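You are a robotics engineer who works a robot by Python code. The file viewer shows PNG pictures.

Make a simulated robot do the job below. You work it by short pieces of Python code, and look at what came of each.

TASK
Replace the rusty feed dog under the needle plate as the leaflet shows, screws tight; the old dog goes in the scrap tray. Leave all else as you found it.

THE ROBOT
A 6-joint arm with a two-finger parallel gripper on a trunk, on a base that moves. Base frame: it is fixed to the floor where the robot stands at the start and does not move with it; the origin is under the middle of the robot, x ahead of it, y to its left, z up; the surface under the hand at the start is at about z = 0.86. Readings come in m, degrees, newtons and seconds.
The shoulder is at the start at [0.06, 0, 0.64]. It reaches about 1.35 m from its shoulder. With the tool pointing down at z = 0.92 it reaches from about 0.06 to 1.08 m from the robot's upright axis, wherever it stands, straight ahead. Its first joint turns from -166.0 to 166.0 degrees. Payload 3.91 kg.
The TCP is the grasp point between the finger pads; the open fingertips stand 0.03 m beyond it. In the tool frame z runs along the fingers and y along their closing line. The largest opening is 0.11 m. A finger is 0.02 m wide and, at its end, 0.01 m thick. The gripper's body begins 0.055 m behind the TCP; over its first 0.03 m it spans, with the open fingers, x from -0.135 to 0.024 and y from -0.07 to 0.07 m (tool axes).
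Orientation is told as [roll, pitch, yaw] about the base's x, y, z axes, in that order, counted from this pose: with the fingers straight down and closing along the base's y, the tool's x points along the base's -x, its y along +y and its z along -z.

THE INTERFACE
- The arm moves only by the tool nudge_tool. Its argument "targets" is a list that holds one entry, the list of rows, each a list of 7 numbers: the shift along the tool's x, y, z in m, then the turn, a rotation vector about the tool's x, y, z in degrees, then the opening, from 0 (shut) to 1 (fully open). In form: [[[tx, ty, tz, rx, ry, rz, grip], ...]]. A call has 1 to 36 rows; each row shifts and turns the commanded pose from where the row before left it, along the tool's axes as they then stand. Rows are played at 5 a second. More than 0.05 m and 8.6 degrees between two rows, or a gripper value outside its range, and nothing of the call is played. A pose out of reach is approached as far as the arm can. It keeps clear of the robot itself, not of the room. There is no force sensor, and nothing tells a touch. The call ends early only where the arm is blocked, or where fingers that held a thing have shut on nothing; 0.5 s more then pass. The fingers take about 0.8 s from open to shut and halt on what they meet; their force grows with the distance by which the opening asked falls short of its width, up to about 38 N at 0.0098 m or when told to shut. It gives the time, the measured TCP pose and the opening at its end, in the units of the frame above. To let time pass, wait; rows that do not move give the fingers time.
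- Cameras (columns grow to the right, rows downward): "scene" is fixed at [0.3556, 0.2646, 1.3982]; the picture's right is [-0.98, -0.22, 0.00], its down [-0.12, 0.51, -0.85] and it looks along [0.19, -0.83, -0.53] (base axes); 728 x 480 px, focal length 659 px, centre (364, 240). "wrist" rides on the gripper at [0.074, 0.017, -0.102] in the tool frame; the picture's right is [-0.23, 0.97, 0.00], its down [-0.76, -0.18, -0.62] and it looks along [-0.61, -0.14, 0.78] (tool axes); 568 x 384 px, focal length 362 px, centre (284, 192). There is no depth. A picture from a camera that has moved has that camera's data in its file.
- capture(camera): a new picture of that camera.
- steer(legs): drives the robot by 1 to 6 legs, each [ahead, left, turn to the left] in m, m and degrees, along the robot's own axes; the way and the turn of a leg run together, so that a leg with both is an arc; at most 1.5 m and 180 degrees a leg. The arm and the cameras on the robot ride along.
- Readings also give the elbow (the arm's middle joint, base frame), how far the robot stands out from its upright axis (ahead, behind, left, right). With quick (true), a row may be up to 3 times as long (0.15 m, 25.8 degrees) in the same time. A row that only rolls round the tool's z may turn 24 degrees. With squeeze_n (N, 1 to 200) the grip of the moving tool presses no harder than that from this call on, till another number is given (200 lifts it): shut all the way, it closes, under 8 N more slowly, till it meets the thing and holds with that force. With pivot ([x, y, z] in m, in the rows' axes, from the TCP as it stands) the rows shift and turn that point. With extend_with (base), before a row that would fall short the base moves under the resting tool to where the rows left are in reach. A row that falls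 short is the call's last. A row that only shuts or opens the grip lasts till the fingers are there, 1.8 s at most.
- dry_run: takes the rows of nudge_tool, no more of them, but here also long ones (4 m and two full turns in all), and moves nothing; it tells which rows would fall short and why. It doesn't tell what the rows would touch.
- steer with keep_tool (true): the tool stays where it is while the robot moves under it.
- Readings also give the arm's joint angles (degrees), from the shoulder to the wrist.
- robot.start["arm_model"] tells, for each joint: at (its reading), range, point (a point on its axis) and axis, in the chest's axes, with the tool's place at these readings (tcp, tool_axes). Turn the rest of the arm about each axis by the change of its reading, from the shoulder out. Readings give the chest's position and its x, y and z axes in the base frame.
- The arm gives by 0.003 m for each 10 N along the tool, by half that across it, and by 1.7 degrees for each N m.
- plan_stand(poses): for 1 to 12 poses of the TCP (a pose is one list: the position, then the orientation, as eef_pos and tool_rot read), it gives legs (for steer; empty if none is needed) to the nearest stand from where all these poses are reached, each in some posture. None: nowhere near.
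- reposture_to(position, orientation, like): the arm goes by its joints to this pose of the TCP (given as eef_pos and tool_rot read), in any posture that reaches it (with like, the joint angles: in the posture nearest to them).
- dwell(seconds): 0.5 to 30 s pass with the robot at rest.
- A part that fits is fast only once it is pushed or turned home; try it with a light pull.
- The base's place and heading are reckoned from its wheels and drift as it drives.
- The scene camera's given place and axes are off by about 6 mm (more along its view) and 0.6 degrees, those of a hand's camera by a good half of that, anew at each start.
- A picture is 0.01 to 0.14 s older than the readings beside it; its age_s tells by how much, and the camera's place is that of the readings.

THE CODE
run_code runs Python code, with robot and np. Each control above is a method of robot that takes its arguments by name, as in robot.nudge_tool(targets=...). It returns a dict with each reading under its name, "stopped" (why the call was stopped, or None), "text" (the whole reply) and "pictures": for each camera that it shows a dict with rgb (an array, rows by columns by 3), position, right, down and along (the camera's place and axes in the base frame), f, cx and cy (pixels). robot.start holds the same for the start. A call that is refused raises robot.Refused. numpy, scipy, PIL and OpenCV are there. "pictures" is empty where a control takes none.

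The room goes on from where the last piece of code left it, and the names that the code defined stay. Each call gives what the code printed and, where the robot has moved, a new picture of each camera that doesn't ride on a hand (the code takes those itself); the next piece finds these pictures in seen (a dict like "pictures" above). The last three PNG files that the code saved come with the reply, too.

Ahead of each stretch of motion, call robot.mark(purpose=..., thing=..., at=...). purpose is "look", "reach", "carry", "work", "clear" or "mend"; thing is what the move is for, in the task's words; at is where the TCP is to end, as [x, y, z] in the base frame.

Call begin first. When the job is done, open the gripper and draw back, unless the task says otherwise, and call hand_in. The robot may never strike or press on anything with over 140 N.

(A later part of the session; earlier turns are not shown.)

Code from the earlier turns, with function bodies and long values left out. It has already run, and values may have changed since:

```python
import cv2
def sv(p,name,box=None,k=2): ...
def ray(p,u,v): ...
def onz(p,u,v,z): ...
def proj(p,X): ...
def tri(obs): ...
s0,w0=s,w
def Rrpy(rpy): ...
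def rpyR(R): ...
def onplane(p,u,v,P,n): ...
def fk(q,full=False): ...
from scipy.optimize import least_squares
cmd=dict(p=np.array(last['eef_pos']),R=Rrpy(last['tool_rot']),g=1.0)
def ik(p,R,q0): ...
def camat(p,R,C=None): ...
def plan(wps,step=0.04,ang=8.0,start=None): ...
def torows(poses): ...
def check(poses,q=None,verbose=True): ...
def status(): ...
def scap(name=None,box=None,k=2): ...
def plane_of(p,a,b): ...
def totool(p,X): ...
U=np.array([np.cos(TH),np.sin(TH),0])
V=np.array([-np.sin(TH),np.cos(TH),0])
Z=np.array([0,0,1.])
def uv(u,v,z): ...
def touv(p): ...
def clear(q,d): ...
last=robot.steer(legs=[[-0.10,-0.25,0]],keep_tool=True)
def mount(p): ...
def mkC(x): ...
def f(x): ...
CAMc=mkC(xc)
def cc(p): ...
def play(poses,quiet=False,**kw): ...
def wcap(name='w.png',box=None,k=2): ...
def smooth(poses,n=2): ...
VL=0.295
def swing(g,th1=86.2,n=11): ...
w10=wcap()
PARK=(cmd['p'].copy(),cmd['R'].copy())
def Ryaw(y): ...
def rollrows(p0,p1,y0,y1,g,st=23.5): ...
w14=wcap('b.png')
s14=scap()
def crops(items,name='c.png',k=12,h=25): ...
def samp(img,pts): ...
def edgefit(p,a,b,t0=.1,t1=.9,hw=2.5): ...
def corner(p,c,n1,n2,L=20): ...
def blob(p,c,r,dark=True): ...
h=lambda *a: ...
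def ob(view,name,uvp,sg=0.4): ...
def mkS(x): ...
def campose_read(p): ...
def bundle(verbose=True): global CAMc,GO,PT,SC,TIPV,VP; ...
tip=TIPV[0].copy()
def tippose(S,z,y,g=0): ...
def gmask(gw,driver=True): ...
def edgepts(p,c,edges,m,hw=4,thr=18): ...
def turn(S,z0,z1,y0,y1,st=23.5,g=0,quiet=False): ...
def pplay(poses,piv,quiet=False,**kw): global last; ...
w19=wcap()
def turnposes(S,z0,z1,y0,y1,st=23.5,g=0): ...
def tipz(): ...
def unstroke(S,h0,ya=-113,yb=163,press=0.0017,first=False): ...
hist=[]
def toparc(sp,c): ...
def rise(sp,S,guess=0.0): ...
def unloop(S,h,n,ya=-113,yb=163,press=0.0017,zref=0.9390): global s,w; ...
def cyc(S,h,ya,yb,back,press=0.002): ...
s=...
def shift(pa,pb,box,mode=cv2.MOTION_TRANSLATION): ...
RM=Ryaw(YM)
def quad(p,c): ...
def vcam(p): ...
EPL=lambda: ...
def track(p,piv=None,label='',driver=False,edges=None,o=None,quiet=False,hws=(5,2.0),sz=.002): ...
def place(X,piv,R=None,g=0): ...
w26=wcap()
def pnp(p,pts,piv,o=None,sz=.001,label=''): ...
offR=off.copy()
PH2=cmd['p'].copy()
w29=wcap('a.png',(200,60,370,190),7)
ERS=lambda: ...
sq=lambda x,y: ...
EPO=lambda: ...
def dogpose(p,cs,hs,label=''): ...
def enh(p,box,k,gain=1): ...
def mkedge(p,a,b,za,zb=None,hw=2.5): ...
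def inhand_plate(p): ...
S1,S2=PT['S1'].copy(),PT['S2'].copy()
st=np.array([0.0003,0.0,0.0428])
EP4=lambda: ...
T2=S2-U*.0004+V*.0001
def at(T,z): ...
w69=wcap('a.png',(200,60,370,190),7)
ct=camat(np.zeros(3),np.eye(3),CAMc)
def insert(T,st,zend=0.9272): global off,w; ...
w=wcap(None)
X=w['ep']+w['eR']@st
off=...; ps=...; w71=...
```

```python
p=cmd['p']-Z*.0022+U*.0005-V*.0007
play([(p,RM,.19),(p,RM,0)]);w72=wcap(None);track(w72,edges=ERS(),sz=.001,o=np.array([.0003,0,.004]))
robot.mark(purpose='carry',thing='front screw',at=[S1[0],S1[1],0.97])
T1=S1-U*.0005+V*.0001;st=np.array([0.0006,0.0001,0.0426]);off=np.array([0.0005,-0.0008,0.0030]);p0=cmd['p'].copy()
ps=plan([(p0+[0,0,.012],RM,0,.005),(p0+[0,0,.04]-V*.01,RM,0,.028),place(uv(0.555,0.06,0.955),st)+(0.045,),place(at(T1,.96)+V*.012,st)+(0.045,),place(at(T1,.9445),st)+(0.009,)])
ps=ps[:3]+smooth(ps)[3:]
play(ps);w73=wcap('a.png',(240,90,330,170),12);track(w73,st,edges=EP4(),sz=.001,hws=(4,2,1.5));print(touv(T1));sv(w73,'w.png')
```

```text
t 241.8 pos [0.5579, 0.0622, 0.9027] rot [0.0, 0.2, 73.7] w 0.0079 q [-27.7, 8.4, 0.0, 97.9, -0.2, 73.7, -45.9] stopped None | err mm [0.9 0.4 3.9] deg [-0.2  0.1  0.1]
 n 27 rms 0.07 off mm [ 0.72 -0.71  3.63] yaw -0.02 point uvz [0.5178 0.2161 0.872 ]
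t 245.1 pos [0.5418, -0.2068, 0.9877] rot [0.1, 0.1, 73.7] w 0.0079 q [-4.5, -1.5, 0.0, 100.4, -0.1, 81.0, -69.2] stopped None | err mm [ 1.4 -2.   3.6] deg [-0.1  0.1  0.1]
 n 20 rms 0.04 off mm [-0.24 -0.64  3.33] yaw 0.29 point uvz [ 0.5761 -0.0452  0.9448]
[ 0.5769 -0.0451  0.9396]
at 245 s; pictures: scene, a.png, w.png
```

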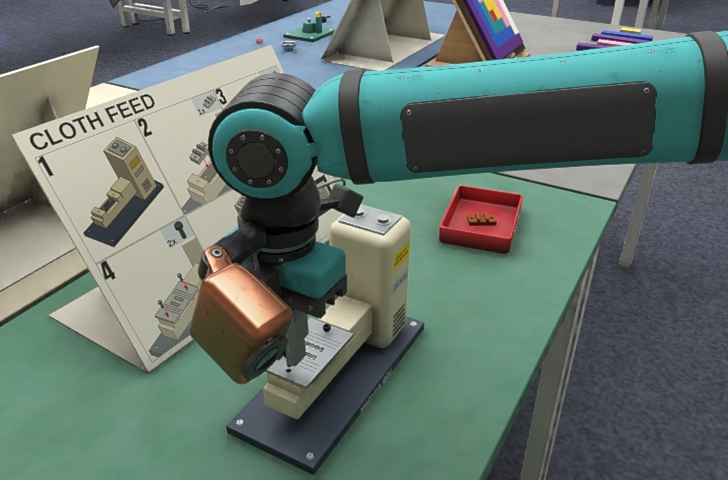

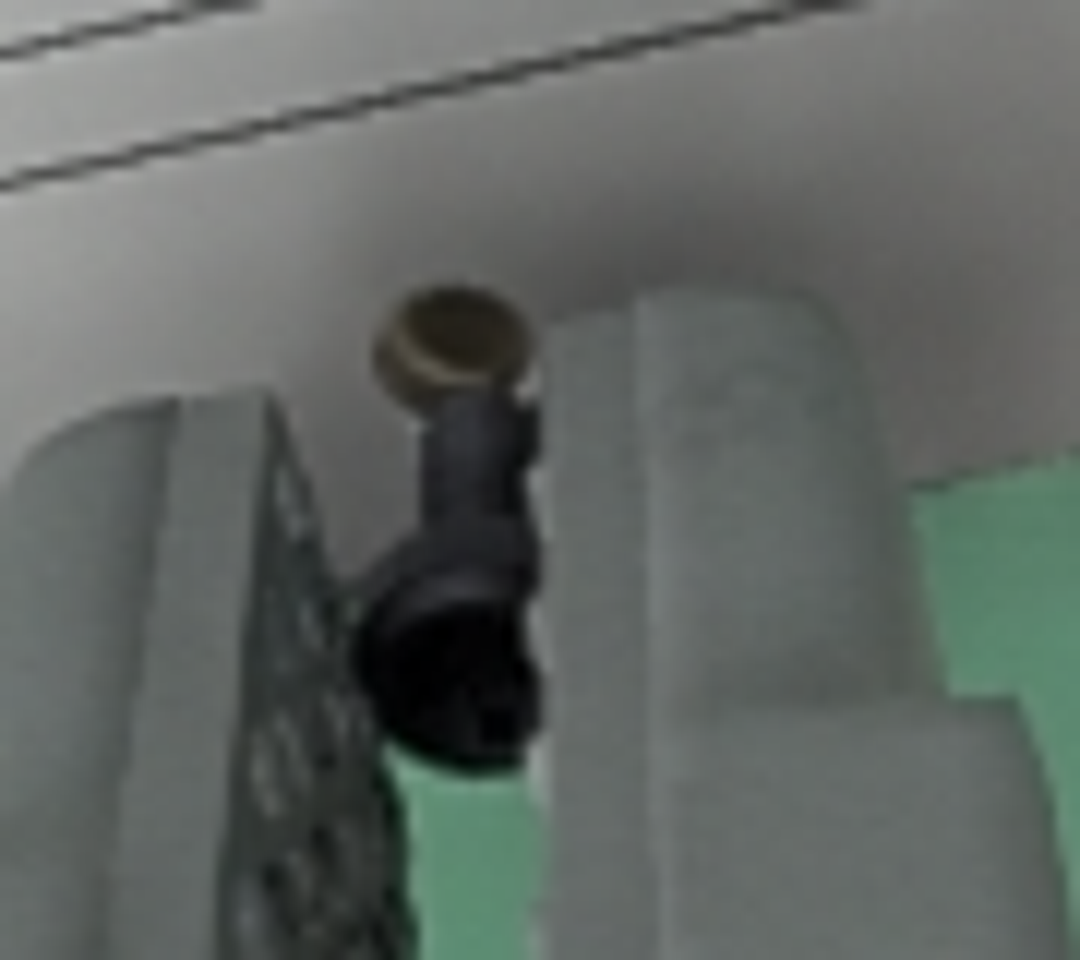

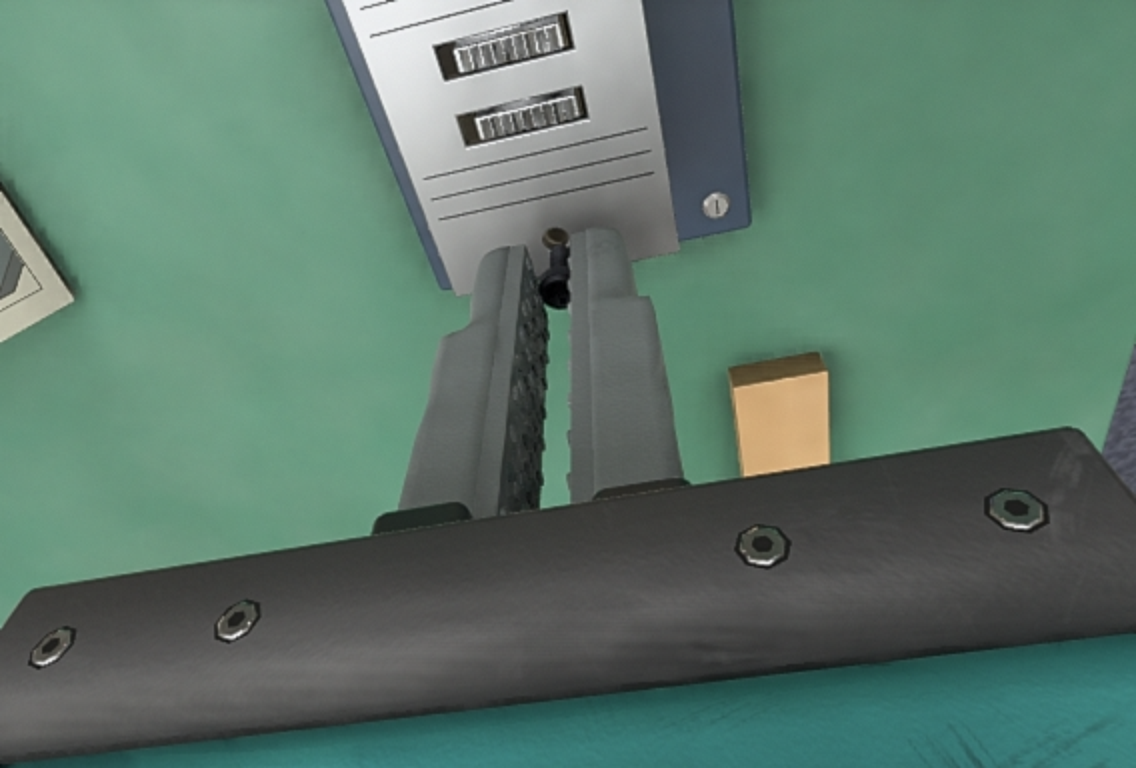

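```python
st=onplane(ct,280.1,125.9,(0,0,.0422),np.array([0,0,1.]));st[1]+=.0001;print(st)
EP4=lambda:[(PT[a],PT[b]) for a,b in('AB','BC','CD','DA',('slf3','slf0'),('slr3','slr0'),('slf2','slf3'))]+[(PT['C'],PT['C']*.7+PT['B']*.3),(PT['D'],PT['D']*.7+PT['A']*.3),(PT['D'],PT['D']*.85+PT['C']*.15)]
track(w73,st,edges=EP4(),sz=.001,hws=(4,2,1.5));o1=w73['off']
pnp(w73,[(at(S1,.938),(277.7,119.3)),(PT['C'],h(455,295)),(PT['D'],h(679,250))],st)
off=off+.8*((o1+w73['off'])/2-off)
insert(T1,st)
```

```text
[0.0001 0.0001 0.0422]
 n 101 rms 0.12 off mm [-0.45 -1.46  3.21] yaw 0.03 point uvz [ 0.5762 -0.0455  0.9451]
 res [-0.2 -0.4  0.1  0.3  0.   0.1] off mm [-0.45 -1.05  3.2 ] point uvz [ 0.576  -0.0451  0.9451]
t 246.3 pos [0.5423, -0.2056, 0.9779] rot [0.1, 0.2, 73.7] w 0.0079 q [-4.5, -1.3, 0.0, 101.2, -0.1, 80.1, -69.1] stopped None | err mm [ 1.2 -0.6  3.4] deg [-0.2  0.2  0.1]
 n 104 rms 0.14 off mm [ 0.12 -0.98  2.84] yaw 0.06 point uvz [ 0.5772 -0.0448  0.9352]
[0.0004 0.0002]
t 247.2 pos [0.5407, -0.2066, 0.9742] rot [0.1, 0.2, 73.7] w 0.0079 q [-4.5, -1.3, 0.0, 101.6, -0.1, 79.7, -69.1] stopped None | err mm [-0.1 -1.5  3.7] deg [-0.2  0.2  0.1]
 n 99 rms 0.15 off mm [ 0.17 -0.93  3.11] yaw 0.07 point uvz [ 0.577  -0.045   0.9314]
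at 247 s; pictures: scene, a.png, b.png
```

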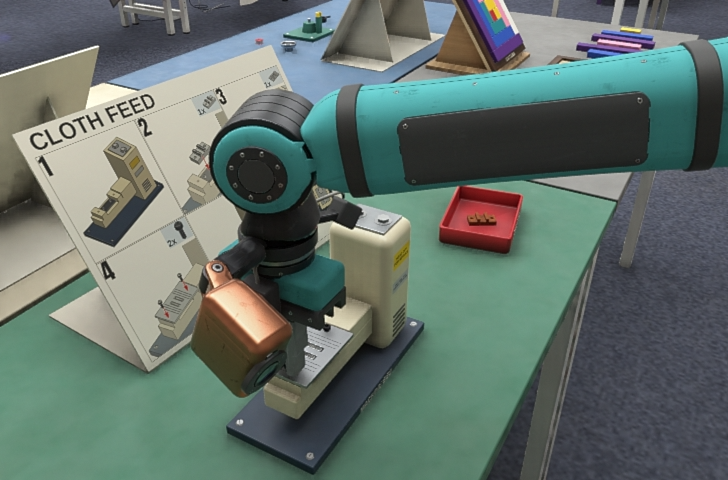

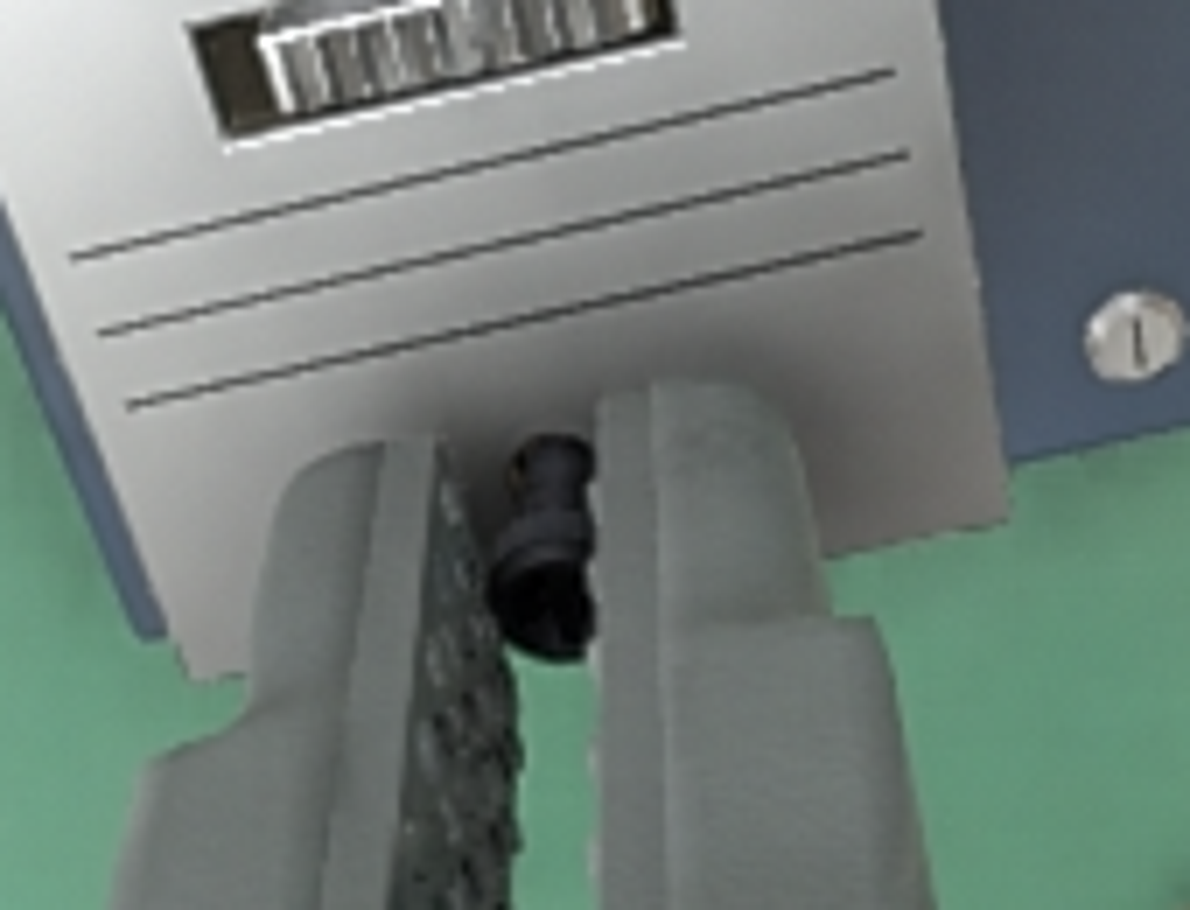

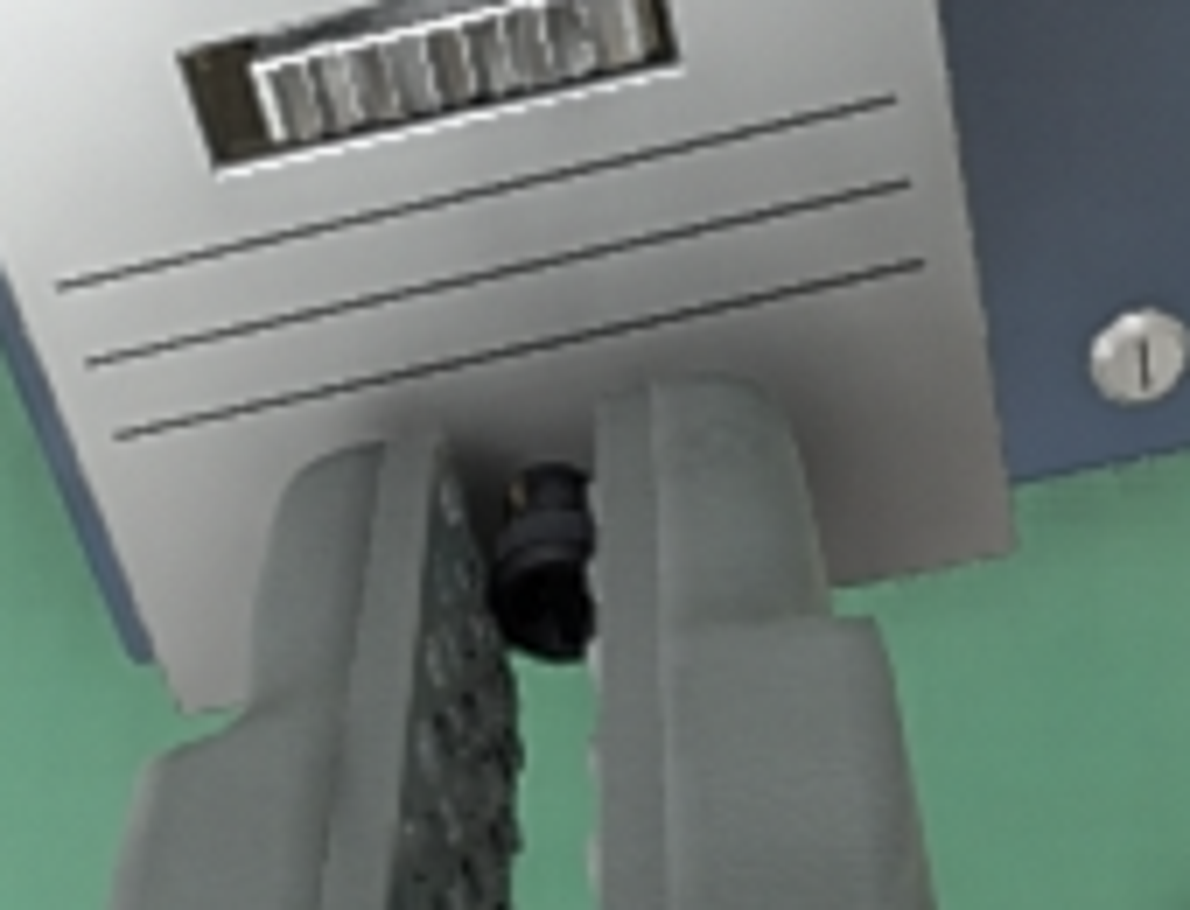

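```python
play(plan([place(at(T1,.9268),st)+(.002,)]))
w=wcap(None);track(w,st,edges=EP4(),sz=.002,hws=(4,2,1.5));X=w['ep']+w['eR']@st
if X[2]<.9290:
    robot.mark(purpose='clear',thing='front screw',at=(cmd['p']+[0,0,.02]).tolist())
    play(plan([(None,None,0.19)]));w74=wcap('a.png',(200,60,370,190),7);offM1=off.copy()
sv(w71,'b.png')
c=vcam(w71)
```

```text
t 248.0 pos [0.5408, -0.2063, 0.9699] rot [0.1, 0.2, 73.6] w 0.008 q [-4.5, -1.2, 0.0, 101.9, -0.2, 79.3, -69.1] stopped None | err mm [-0.  -1.2  4.1] deg [-0.2  0.2 -0. ]
 n 98 rms 0.16 off mm [-0.14 -1.2   4.2 ] yaw 0.02 point uvz [ 0.5768 -0.0453  0.9278]
t 248.6 pos [0.5426, -0.2058, 0.9692] rot [-0.2, 0.0, 73.7] w 0.0209 q [-4.5, -1.3, 0.0, 102.1, -0.1, 78.8, -69.2] stopped None | err mm [ 1.8 -0.7  3.4] deg [-0.1 -0.2  0.1]
at 249 s; pictures: scene, a.png, b.png
```

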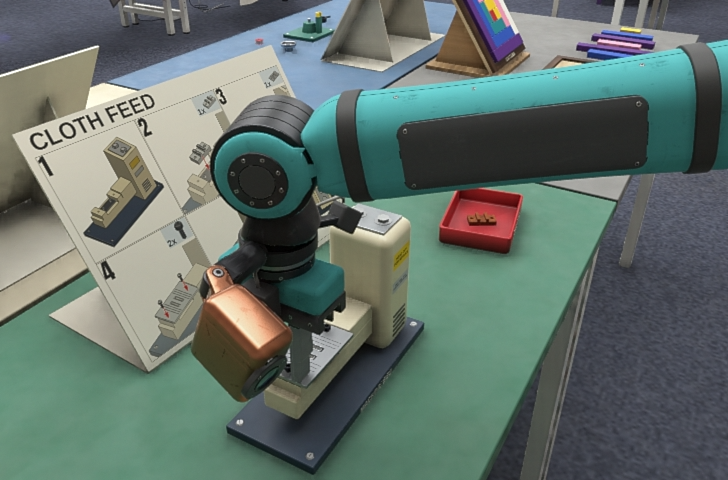

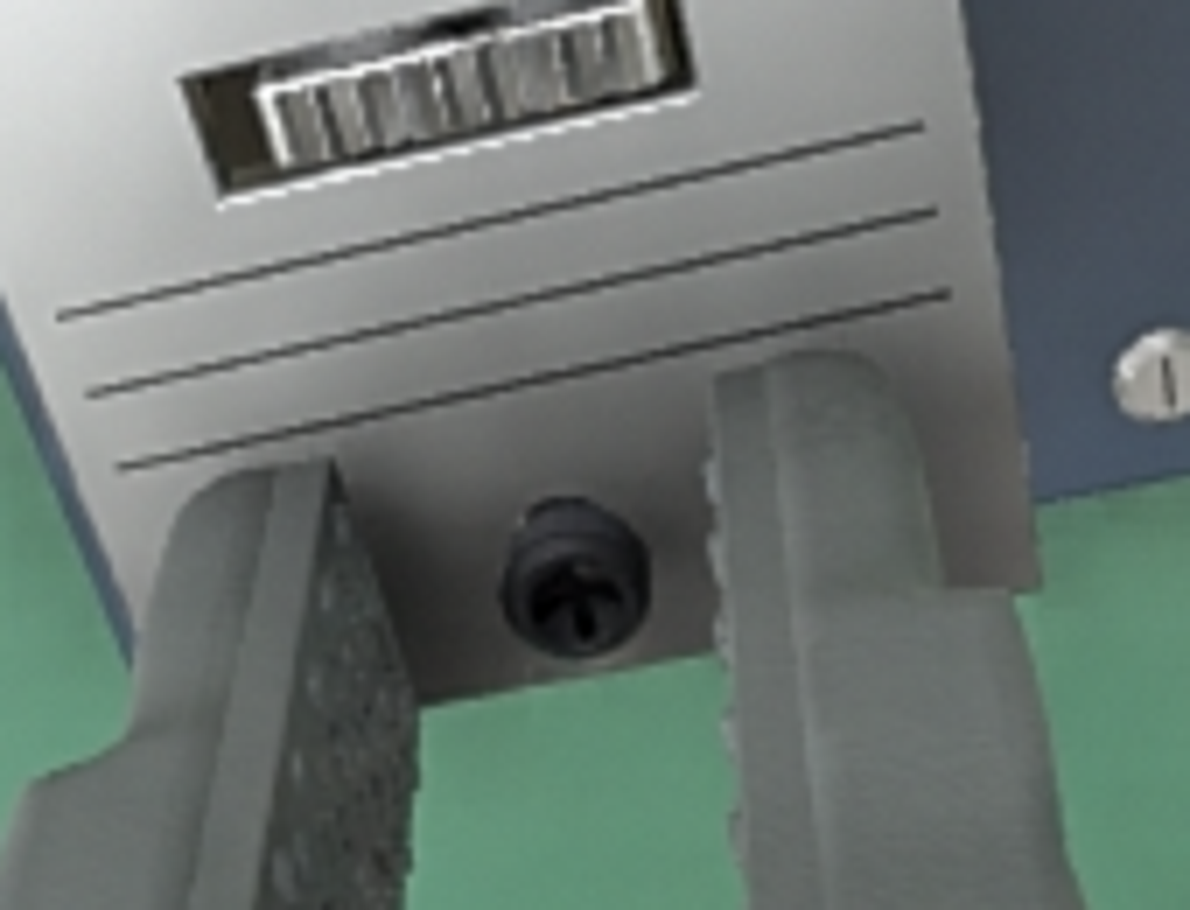

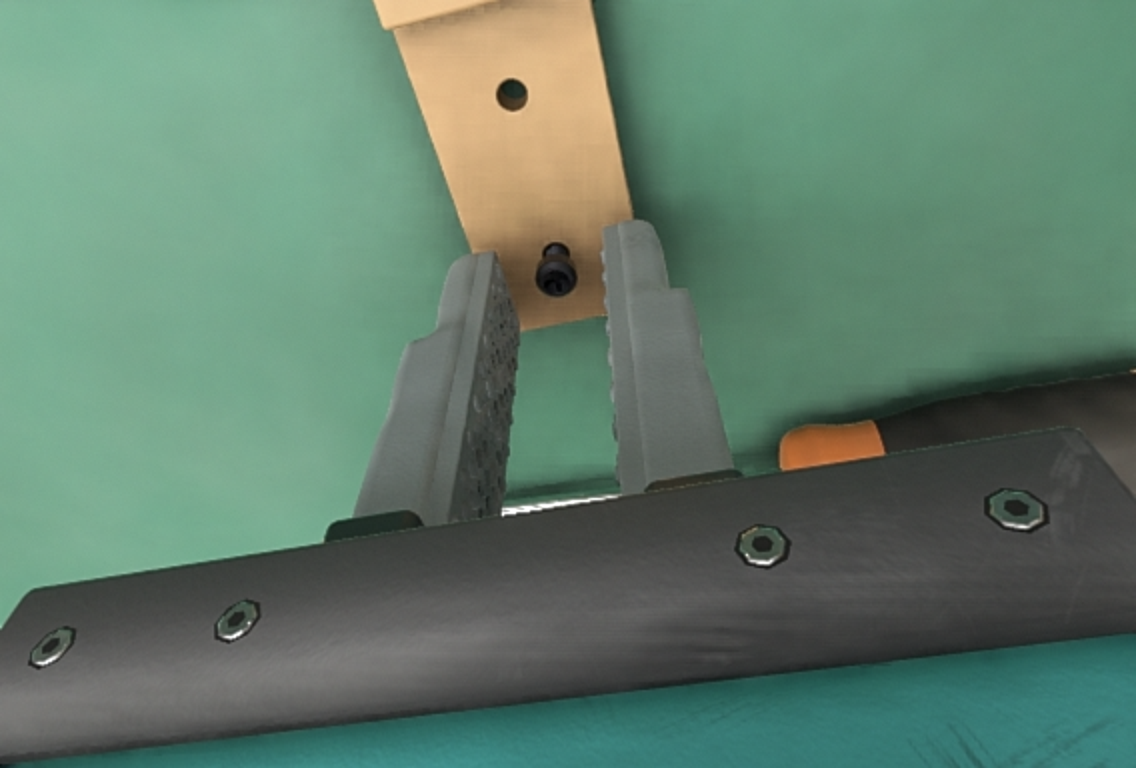

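```python
c=vcam(w26);a,b=touv(onz(c,*h(555,484),.8675)),touv(onz(c,*h(770,461),.871));print(a,b)
assert abs(a[1]-VL)<.006 and abs(b[1]-VL)<.005
PK=PARK[0]-Z*.0015
robot.mark(purpose='reach',thing='screwdriver',at=PARK[0].tolist())
ps=plan([(cmd['p']+[0,0,.014],RM,.19,.007),(cmd['p']+[0,0,.035]+V*.01,Ryaw(68),.22),(uv(0.48,0.16,1.01),Rrpy([0,-28,20]),0.35),(uv(0.412,VL,0.925),Rrpy([0,-80,-16.4]),0.46),(PK+Z*.012,PARK[1],.46,.02),(PK,PARK[1],.44,.006)],ang=8.4)
ps=ps[:2]+smooth(ps)[2:]
check(ps);play(ps);w75=wcap();print(touv(np.array(last['eef_pos'])));print(shift(w10,w75,(20,120,150,245)),shift(w10,w75,(235,205,325,245)))
```

```text
[0.5379 0.2948 0.8675] [0.4747 0.2962 0.871 ]
n 23 end [-56.   9.   0. 124. -99.  74. 133.] min [-56.  -9.   0. 100. -99.  40. -69.] max [ -4.   9.   0. 124.   5.  82. 133.]
t 253.7 pos [0.4808, 0.1651, 0.8746] rot [-0.9, -86.2, -15.6] w 0.0493 q [-55.9, 8.4, 0.0, 123.3, -99.1, 74.5, 132.4] stopped None | err mm [ 2.3 -1.6  3. ] deg [-0.1  0.  -0.1]
[0.4146 0.2941 0.8746]
[-3.5661  0.674 ] [-2.0241 -0.1351]
at 254 s; pictures: scene, w.png
```

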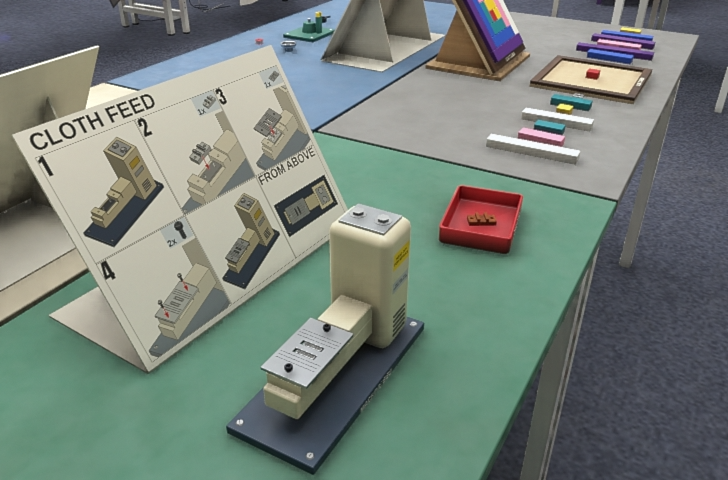

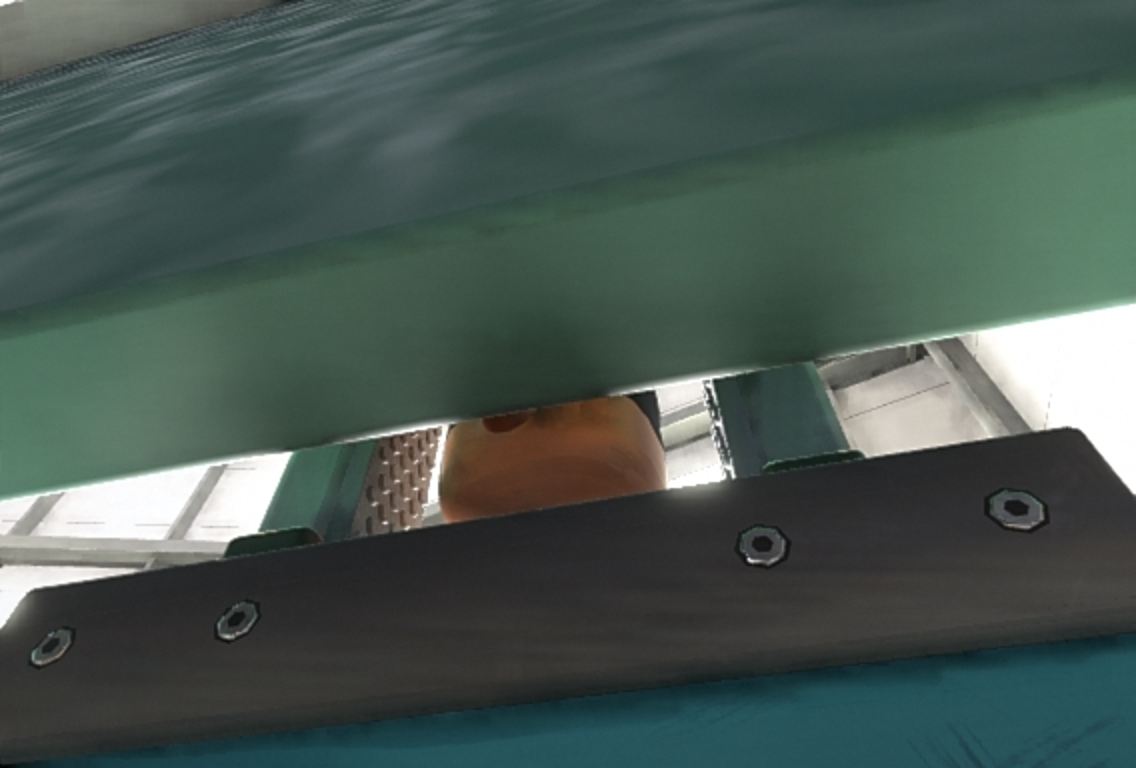

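```python
play(plan([(None,None,0.0)]),squeeze_n=200);PK2=cmd['p'].copy()
sB=scap();print('rise before',rise(sB,S1,.0033),rise(sB,S2,.0033))
off=np.array([0.0003,-0.0008,0.002])
robot.mark(purpose='carry',thing='screwdriver',at=(at(S1,1.104)).tolist())
ps=smooth(plan([(uv(0.412,VL,0.915),Rrpy([0,-84,-16.4]),0,0.015),(uv(0.50,0.12,1.10),Rrpy([0,-22,0]),0,0.045),tippose(S1,0.963,65)+(0.035,)],ang=8.4))
check(ps);play(ps);w76=wcap(None);s76=scap()
pplay(turnposes(S1,.963,.963,65,158),tip);w77=wcap();s77=scap()
crops([(w14,(284,44)),(w76,(284,44)),(w77,(284,44)),(s14,(288,360)),(s76,(288,360)),(s77,(288,360))],k=14,h=17)
print(shift(w14,w77,(255,92,310,125)),shift(w19,w77,(255,92,310,125)),shift(w19,w77,(225,185,325,240)))
```

```text
t 254.3 pos [0.4812, 0.1652, 0.8746] rot [-2.2, -86.1, -14.3] w 0.0327 q [-55.8, 8.3, 0.0, 123.2, -99.0, 74.4, 132.2] stopped None | err mm [ 2.7 -1.5  3. ] deg [-0.1  0.1 -0.1]
rise before (np.float64(0.0031916968150209066), array([-0.15, -2.37])) (np.float64(0.003532685561140133), array([ 0.18, -2.54]))
n 20 end [ -4.  -1.   0.  85.   0.  95. -61.] min [-56.  -9.   0.  85. -98.  51. -61.] max [ -4.   7.   0. 123.   2.  95. 131.]
t 258.9 pos [0.5414, -0.21, 1.1271] rot [-0.1, -0.2, 64.9] w 0.0326 q [-4.0, -0.8, 0.0, 85.1, 0.1, 95.3, -61.0] stopped None | err mm [-0.2 -1.8  3.4] deg [ 0.1 -0.2 -0.1]
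t 260.3 pos [0.5432, -0.205, 1.1263] rot [0.0, 0.0, 158.2] w 0.0326 q [-4.5, -0.6, 0.0, 84.8, -0.1, 95.5, -153.6] stopped None | err mm [-0.2 -0.3  2.6] deg [0.  0.  0.2]
[ 0.0413 -0.9341] [-0.4605 -1.0137] [ 0.1332 -0.8728]
at 260 s; pictures: scene, w.png, c.png
```

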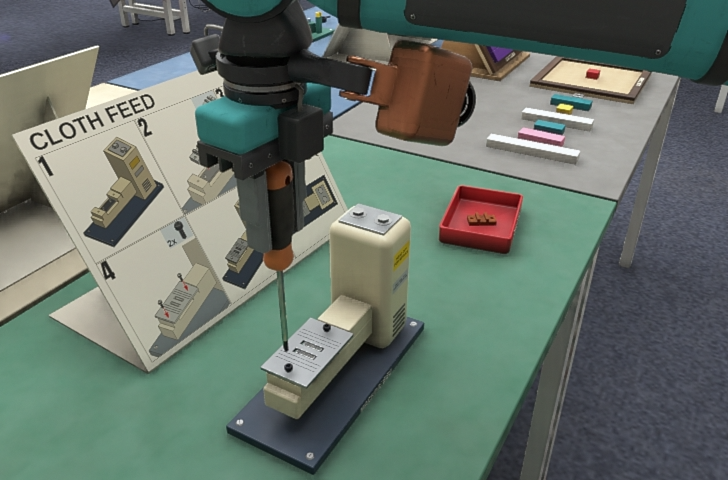

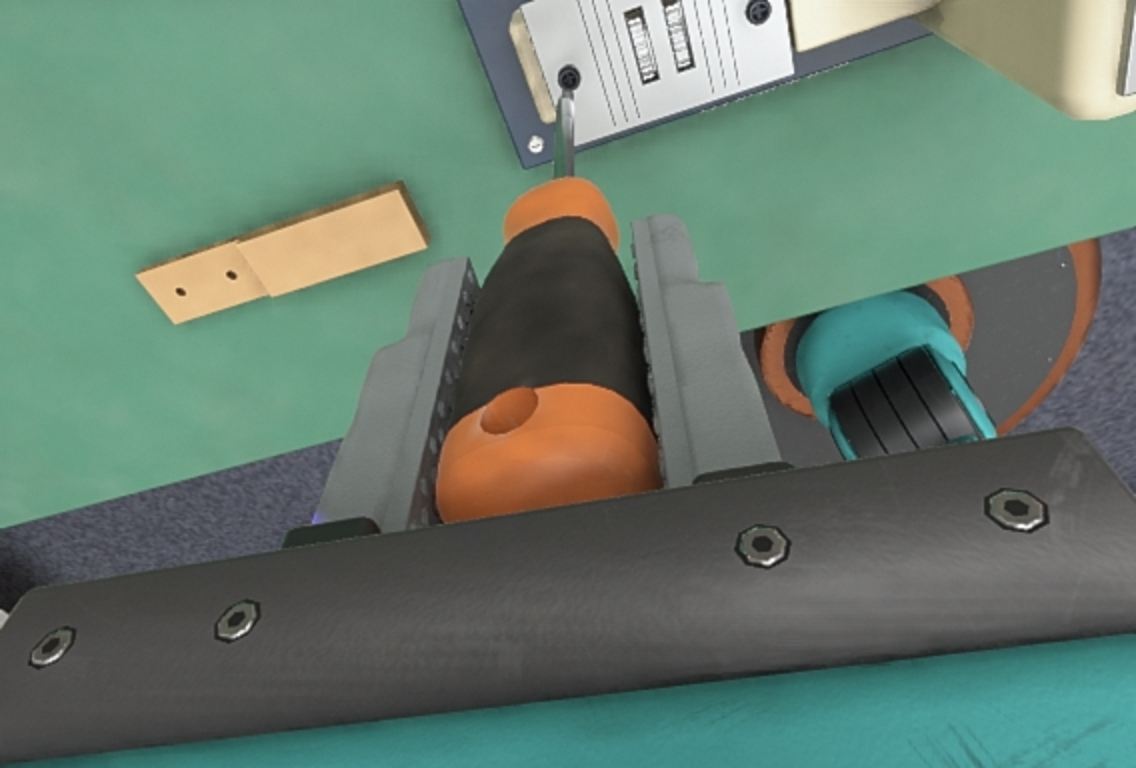

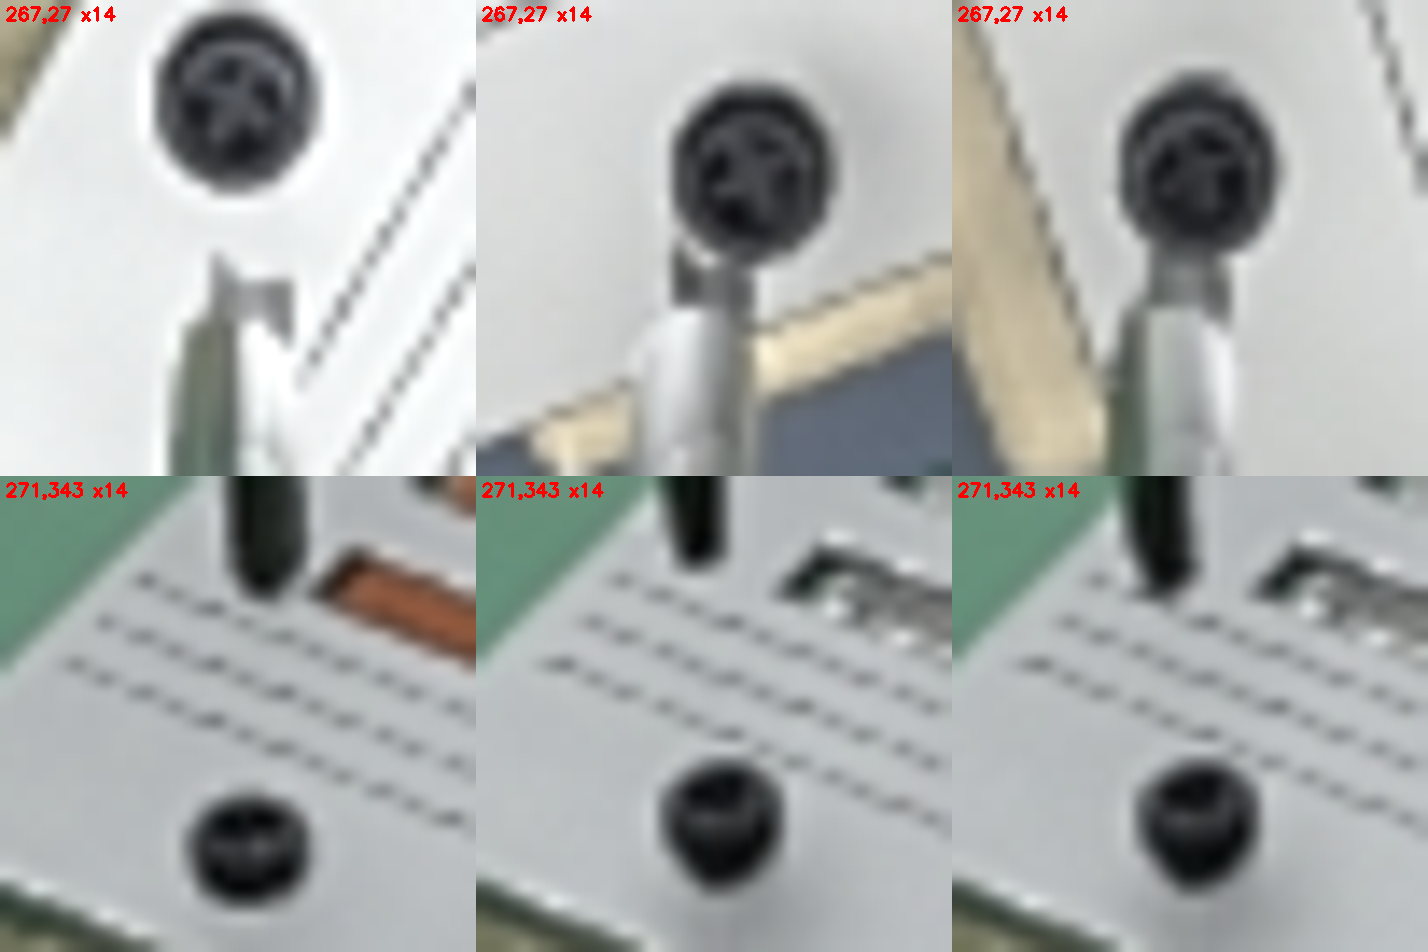

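```python
S1h,S2h=at(S1,.9396+.0031),at(S2,.9396+.0032)
pnp(w77,[(S1h,(284.6,38.8)),(S2h,blob(w77,h(759,12),8)),(PT['bFR'],blob(w77,h(535,145),6,False)),(PT['h1'],blob(w77,h(231,275),5)),(PT['h2'],blob(w77,h(181,291),5))],tip)
EPD=lambda:[(PT[a]+U*.0005,PT[b]+U*.0005) for a,b in('BC','CD','DA')]+[(PT['tFL'],PT['tFR']),(PT['tFL'],PT['tRL'])]
track(w76,tip,driver=True,edges=EPD(),sz=.001,hws=(4,2));print(proj(vcam(w76),S1h))
def f(x):
    return np.concatenate([(proj(ct,x)-[283.7,47.1])/.3,(proj(SC,w76['ep']+w76['eR']@x)-[286.8,349.3])/.5,(proj(SC,w77['ep']+w77['eR']@x)-[286.4,351.3])/.5,[(x[2]-.1608)/.001]])
r=least_squares(f,tip,x_scale=1e-3);print(r.x,np.round(r.fun,1),TIPV);tip_old=tip.copy();tip=r.x.copy()
off=(w77['off']*2+off)/3;print(off)
ZC=0.9398
robot.mark(purpose='work',thing='front screw',at=tippose(S1,ZC,158)[0].tolist())
play(plan([tippose(S1,ZC+.0031+.0045,158)+(.006,)]))
w78=wcap(None);s78=scap();track(w78,tip,driver=True,edges=EPD(),sz=.001,hws=(4,2));print(touv(S1))
crops([(w78,(284,44)),(s78,(288,362))],k=16,h=16)
```

```text
res [ 0.1  0.1 -0.1  0.   0.2 -0.3 -0.2  0.  -0.1  0.2] off mm [ 0.5  -1.17  3.03] point uvz [ 0.5777 -0.0455  0.964 ]
 n 21 rms 0.05 off mm [ 1.34 -1.49  2.15] yaw 0.02 point uvz [ 0.5786 -0.0456  0.9631]
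[286.548   38.6175]
[-0.0015  0.001   0.1615] [-0.5 -0.1 -0.5  1.2  0.1 -1.6  0.7] {0: array([-0.002 ,  0.0017,  0.1615])}
[ 0.0004 -0.001   0.0027]
t 261.3 pos [0.5423, -0.2055, 1.1082] rot [0.0, 0.0, 158.1] w 0.0326 q [-4.5, -0.9, 0.0, 87.1, -0.1, 93.5, -153.5] stopped None | err mm [-0.1 -0.5  2. ] deg [0.  0.  0.1]
 n 24 rms 0.06 off mm [ 0.88 -0.71  2.05] yaw 0.19 point uvz [ 0.5777 -0.0448  0.9468]
[ 0.5774 -0.0452  0.9396]
at 261 s; pictures: scene, c.png
```

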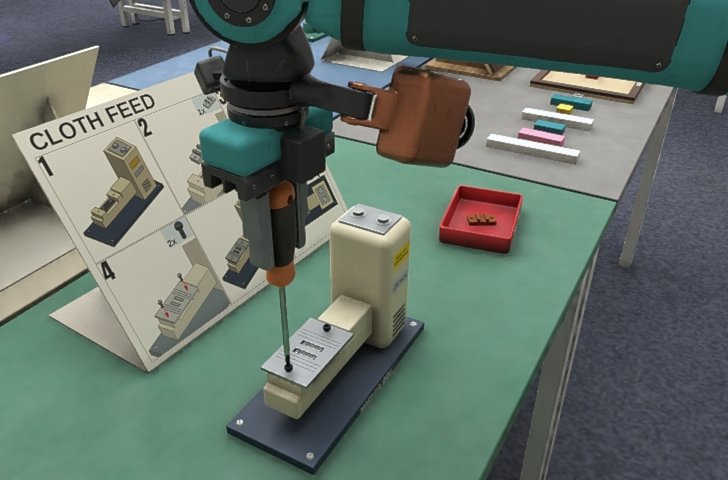

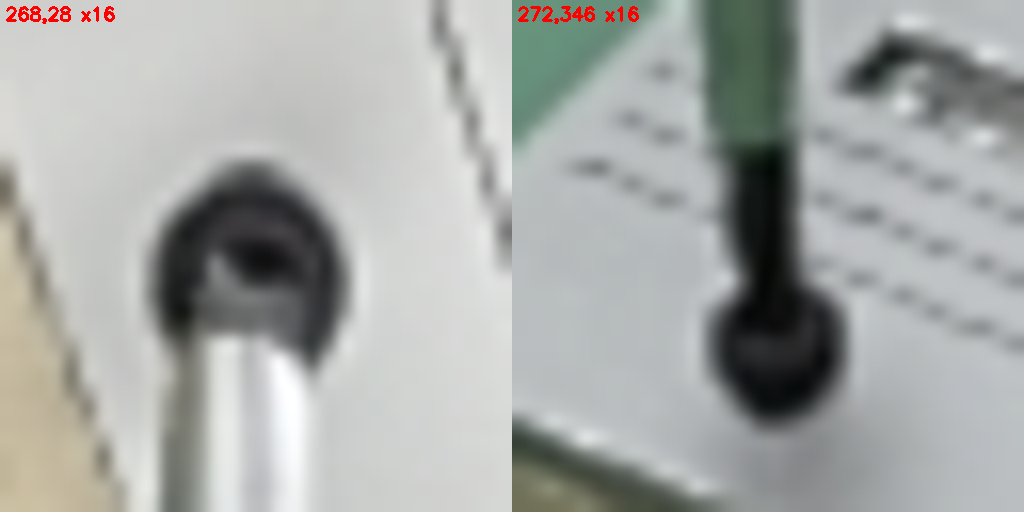

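```python
off=np.array([0.0006,-0.0009,0.0024])
def instroke(S,h0,ya,yb,press=0.0022):
    z=ZC+h0
    ps=[tippose(S,z+.002,ya),tippose(S,z-press,ya)]+turnposes(S,z-press,z-press,ya,yb)+[tippose(S,z+.004,yb),tippose(S,z+.010,yb)]+turnposes(S,z+.010,z+.010,yb,ya)
    return pplay(ps,tip,True)
def inloop(S,h,n,ya,yb):
    global w,s
    for i in range(n):
        ok=instroke(S,h,ya,yb);h-=.00053
        w=wcap(None);s=scap();track(w,tip,driver=True,edges=EPD(),sz=.001,hws=(4,2));hs,d=rise(s,S,h);print(i,ok,'expected',round(h*1e3,2),'scene',round(hs*1e3,2),d,'t',last['t']);hist.append((w,s))
        if not ok or abs(hs-h)>.0008: break
    crops([(w,(284,44)),(s,proj(SC,S+[0,0,h+.005]))],k=16,h=16)
    return h
h1=inloop(S1,.0031,2,158,-119)
```

```text
n 23 rms 0.05 off mm [-0.15 -1.15  2.45] yaw 0.14 point uvz [ 0.5767 -0.0457  0.953 ]
0 True expected 2.57 scene 2.79 [-0.17 -2.07] t 267.4
 n 23 rms 0.04 off mm [ 0.7  -0.52  2.4 ] yaw 0.1 point uvz [ 0.5774 -0.0448  0.9524]
1 True expected 2.04 scene 2.16 [-0.1  -1.61] t 273.5
at 273 s; pictures: scene, c.png
```

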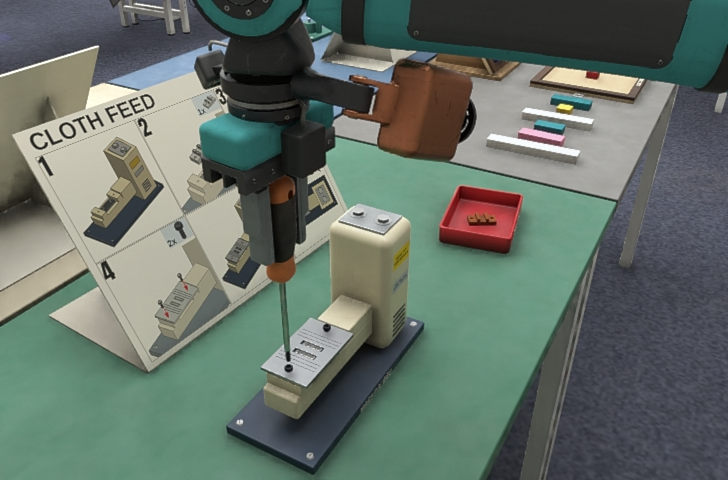

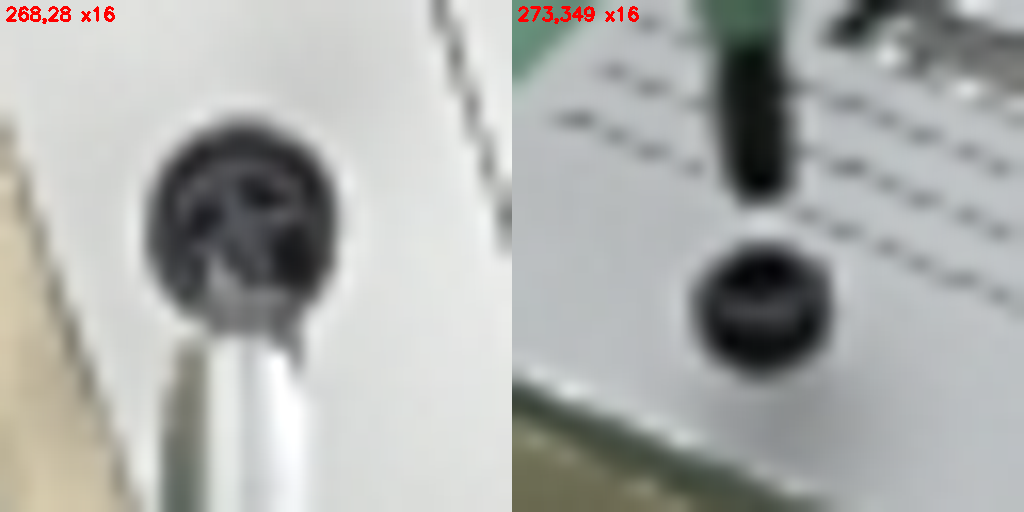

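```python
h1=inloop(S1,h1,2,158,-119)
def rise2(sp,S,guess=0.0,r=5.6):
    c0=blob(s0,proj(SC,S),r);c=blob(sp,proj(SC,S+[0,0,guess]),r);c=blob(sp,c,r)
    J=(proj(SC,S+[0,0,.005])-proj(SC,S))/.005;d=c-c0
    return round(d@J/(J@J)*1e3,2),np.round(d,2)
print(rise2(s,S1,h1))
off1=off.copy();off=off1+[0.0008,-0.0008,0.0005]
robot.mark(purpose='work',thing='rear screw',at=tippose(S2,ZC,155)[0].tolist())
play(smooth(plan([tippose((S1+S2)/2,0.956,156)+(0.02,),tippose(S2,0.952,155)+(0.02,),tippose(S2,0.9485,155)]),1))
w=wcap(None);s=scap();print(rise2(s,S1,h1));track(w,tip,driver=True,edges=EPD(),sz=.001,hws=(4,2));print(touv(S2))
crops([(w,(284,44)),(s,proj(SC,S2+[0,0,.007]))],k=16,h=16)
```

```text
n 24 rms 0.03 off mm [ 0.64 -0.04  2.45] yaw 0.04 point uvz [ 0.5772 -0.0444  0.9519]
0 True expected 1.51 scene 1.5 [-0.05 -1.12] t 279.6
 n 23 rms 0.04 off mm [ 0.56 -0.15  2.45] yaw 0.07 point uvz [ 0.5771 -0.0445  0.9514]
1 True expected 0.98 scene 0.99 [ 0.02 -0.74] t 285.8
(np.float64(0.77), array([-0.01, -0.57]))
t 287.3 pos [0.5216, -0.2758, 1.1095] rot [-0.2, 0.0, 155.0] w 0.0326 q [2.6, -3.1, 0.0, 89.2, 0.1, 93.6, -157.5] stopped None | err mm [ 0.4 -2.3  2.4] deg [ 0.2 -0.1  0. ]
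(np.float64(0.8), array([ 0. , -0.6]))
 n 54 rms 0.14 off mm [ 0.25 -2.69  2.19] yaw 0.0 point uvz [ 0.5766 -0.1184  0.9478]
[ 0.5774 -0.1172  0.9396]
at 287 s; pictures: scene, c.png
```

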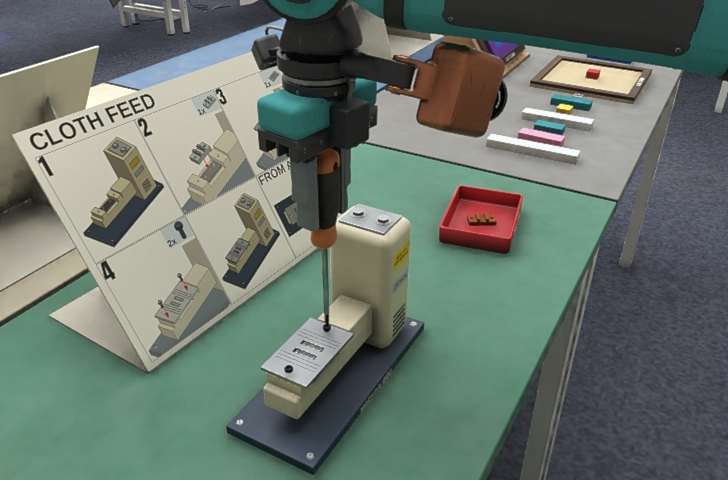

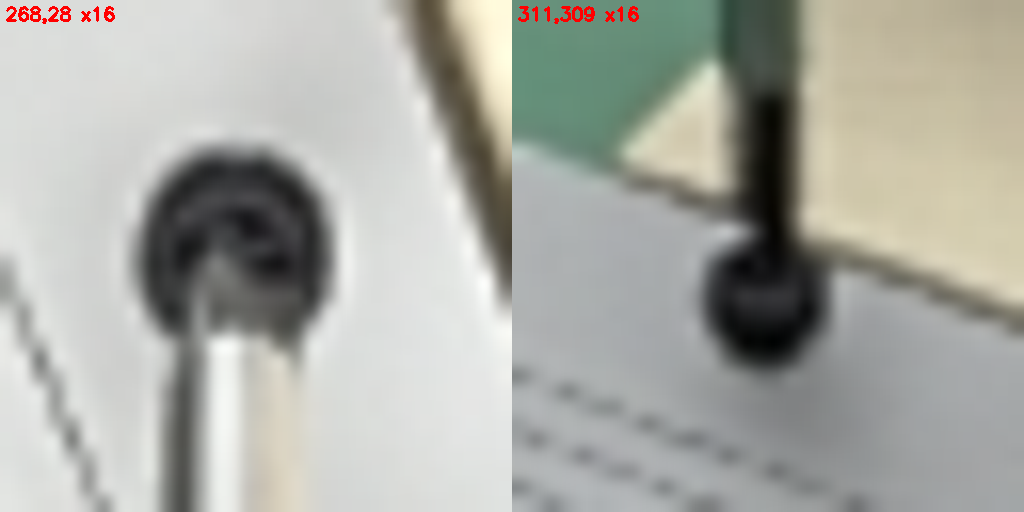

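```python
off=off+.7*(w['off']-off);print(off)
h2=inloop(S2,.0032,4,155,-122);print(rise2(s,S2,h2))
```

```text
[ 0.0006 -0.0024  0.0024]
 n 47 rms 0.08 off mm [-0.62 -2.5   2.37] yaw 0.18 point uvz [ 0.5763 -0.1176  0.953 ]
0 True expected 2.67 scene 3.4 [ 0.26 -2.45] t 293.4
 n 50 rms 0.07 off mm [-0.39 -2.18  1.18] yaw 0.15 point uvz [ 0.5764 -0.1172  0.9512]
1 True expected 2.14 scene 2.14 [-0.01 -1.53] t 299.7
 n 50 rms 0.09 off mm [ 0.17 -1.89  1.85] yaw 0.07 point uvz [ 0.5769 -0.1168  0.9514]
2 True expected 1.61 scene 1.54 [-0.03 -1.1 ] t 305.8
 n 52 rms 0.12 off mm [ 0.16 -2.3   2.63] yaw 0.01 point uvz [ 0.577  -0.1172  0.9516]
3 True expected 1.08 scene 0.81 [-0.04 -0.58] t 311.9
(np.float64(0.6), array([-0.03, -0.43]))
at 312 s; pictures: scene, c.png
```

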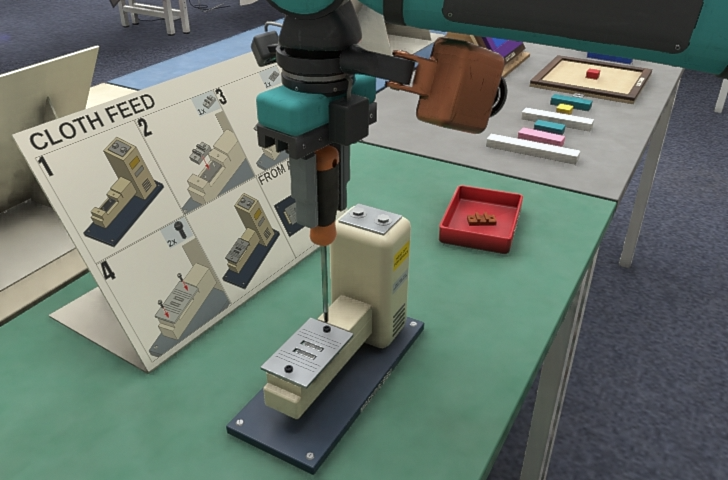

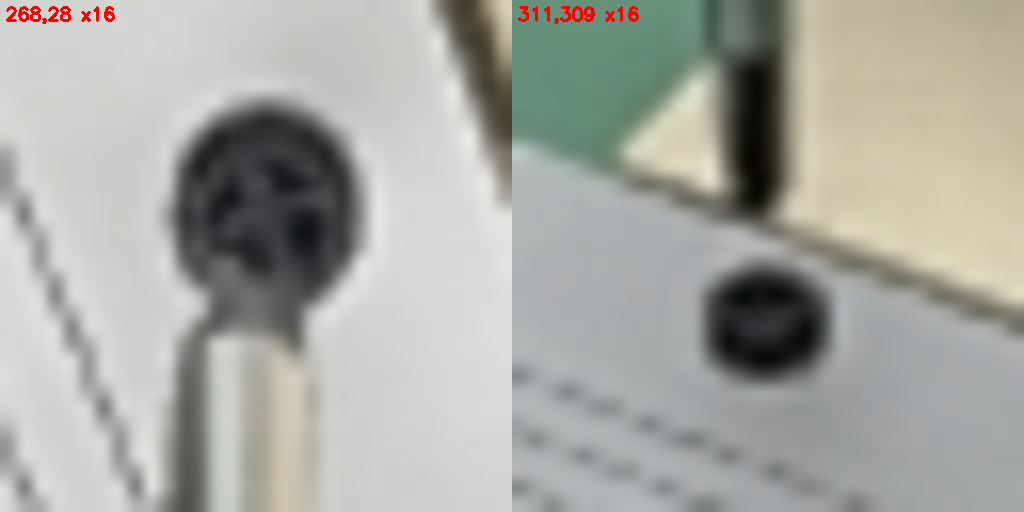

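```python
off=np.array([0.0001,-0.0022,0.0022])
EBS=lambda:EPD()+[(uv(.5229,-.003,.8705),uv(.5229,-.13,.8705)),(uv(.632,-.003,.8705),uv(.632,-.13,.8705)),(uv(.5229,-.13,.8705),uv(.5229,-.2,.8705)),(uv(.632,-.13,.8705),uv(.632,-.2,.8705))]
def slip(p):
    g=lambda q:(q['rgb'][...,0].astype(np.float32))
    W=np.float32([[1,0,238],[0,1,190]]);c,W=cv2.findTransformECC(g(w77)[190:222,238:274],g(p),W,cv2.MOTION_TRANSLATION,(3,100,1e-6),None,3);return np.round(W[:,2]-[238,190],2)
TL=[]
def probe(y):
    w=wcap(None);s=scap();o=np.array(last['eef_pos'])-cmd['p'];o[:2]=off[:2]
    lag=(last['tool_rot'][2]-y+180)%360-180
    q=dict(w);q['cR']=Ryaw(y+lag);x=track(q,tip,driver=True,edges=EBS(),sz=.001,hws=(4,2),o=o,quiet=True)
    print('yaw',y,'lag read',round(lag,2),'lag seen',round(lag+np.degrees(x[5]),2),'slip px',slip(w),'tip',touv(q['ep']+q['eR']@tip),'z err',round(o[2]*1e3,1),last['stopped'],'t',last['t']);TL.append((y,w,s));return lag+np.degrees(x[5]),slip(w)
def drive(S,z,ys,y0,down=True,lim=.7):
    for y in ys:
        ps=([tippose(S,ZC+.003,y0),tippose(S,ZC-.001,y0),tippose(S,z,y0)] if down else [])+turnposes(S,z,z,y0,y);down=False
        ok=pplay(ps,tip,True);y0=y;lag,sl=probe(y)
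        if not ok or lag>lim or abs(sl[0])>1.5: break
    return y0
ycur=drive(S2,ZC-.0035,[-32,-77,-122],155)
crops([(w,(284,46)) for _,w,_ in TL[-3:]]+[(s,(327,327)) for _,_,s in TL[-3:]],k=18,h=12)
```

```text
yaw -32 lag read 0.1 lag seen 0.39 slip px [ 0.27 -0.1 ] tip [ 0.5778 -0.1171  0.9402] z err 5.8 None t 314.5
yaw -77 lag read -0.1 lag seen -0.01 slip px [ 0.41 -0.22] tip [ 0.5778 -0.1174  0.9426] z err 5.5 None t 315.5
yaw -122 lag read 0.1 lag seen 0.18 slip px [ 0.23 -0.16] tip [ 0.5778 -0.1173  0.9413] z err 6.5 None t 316.5
at 316 s; pictures: scene, c.png
```

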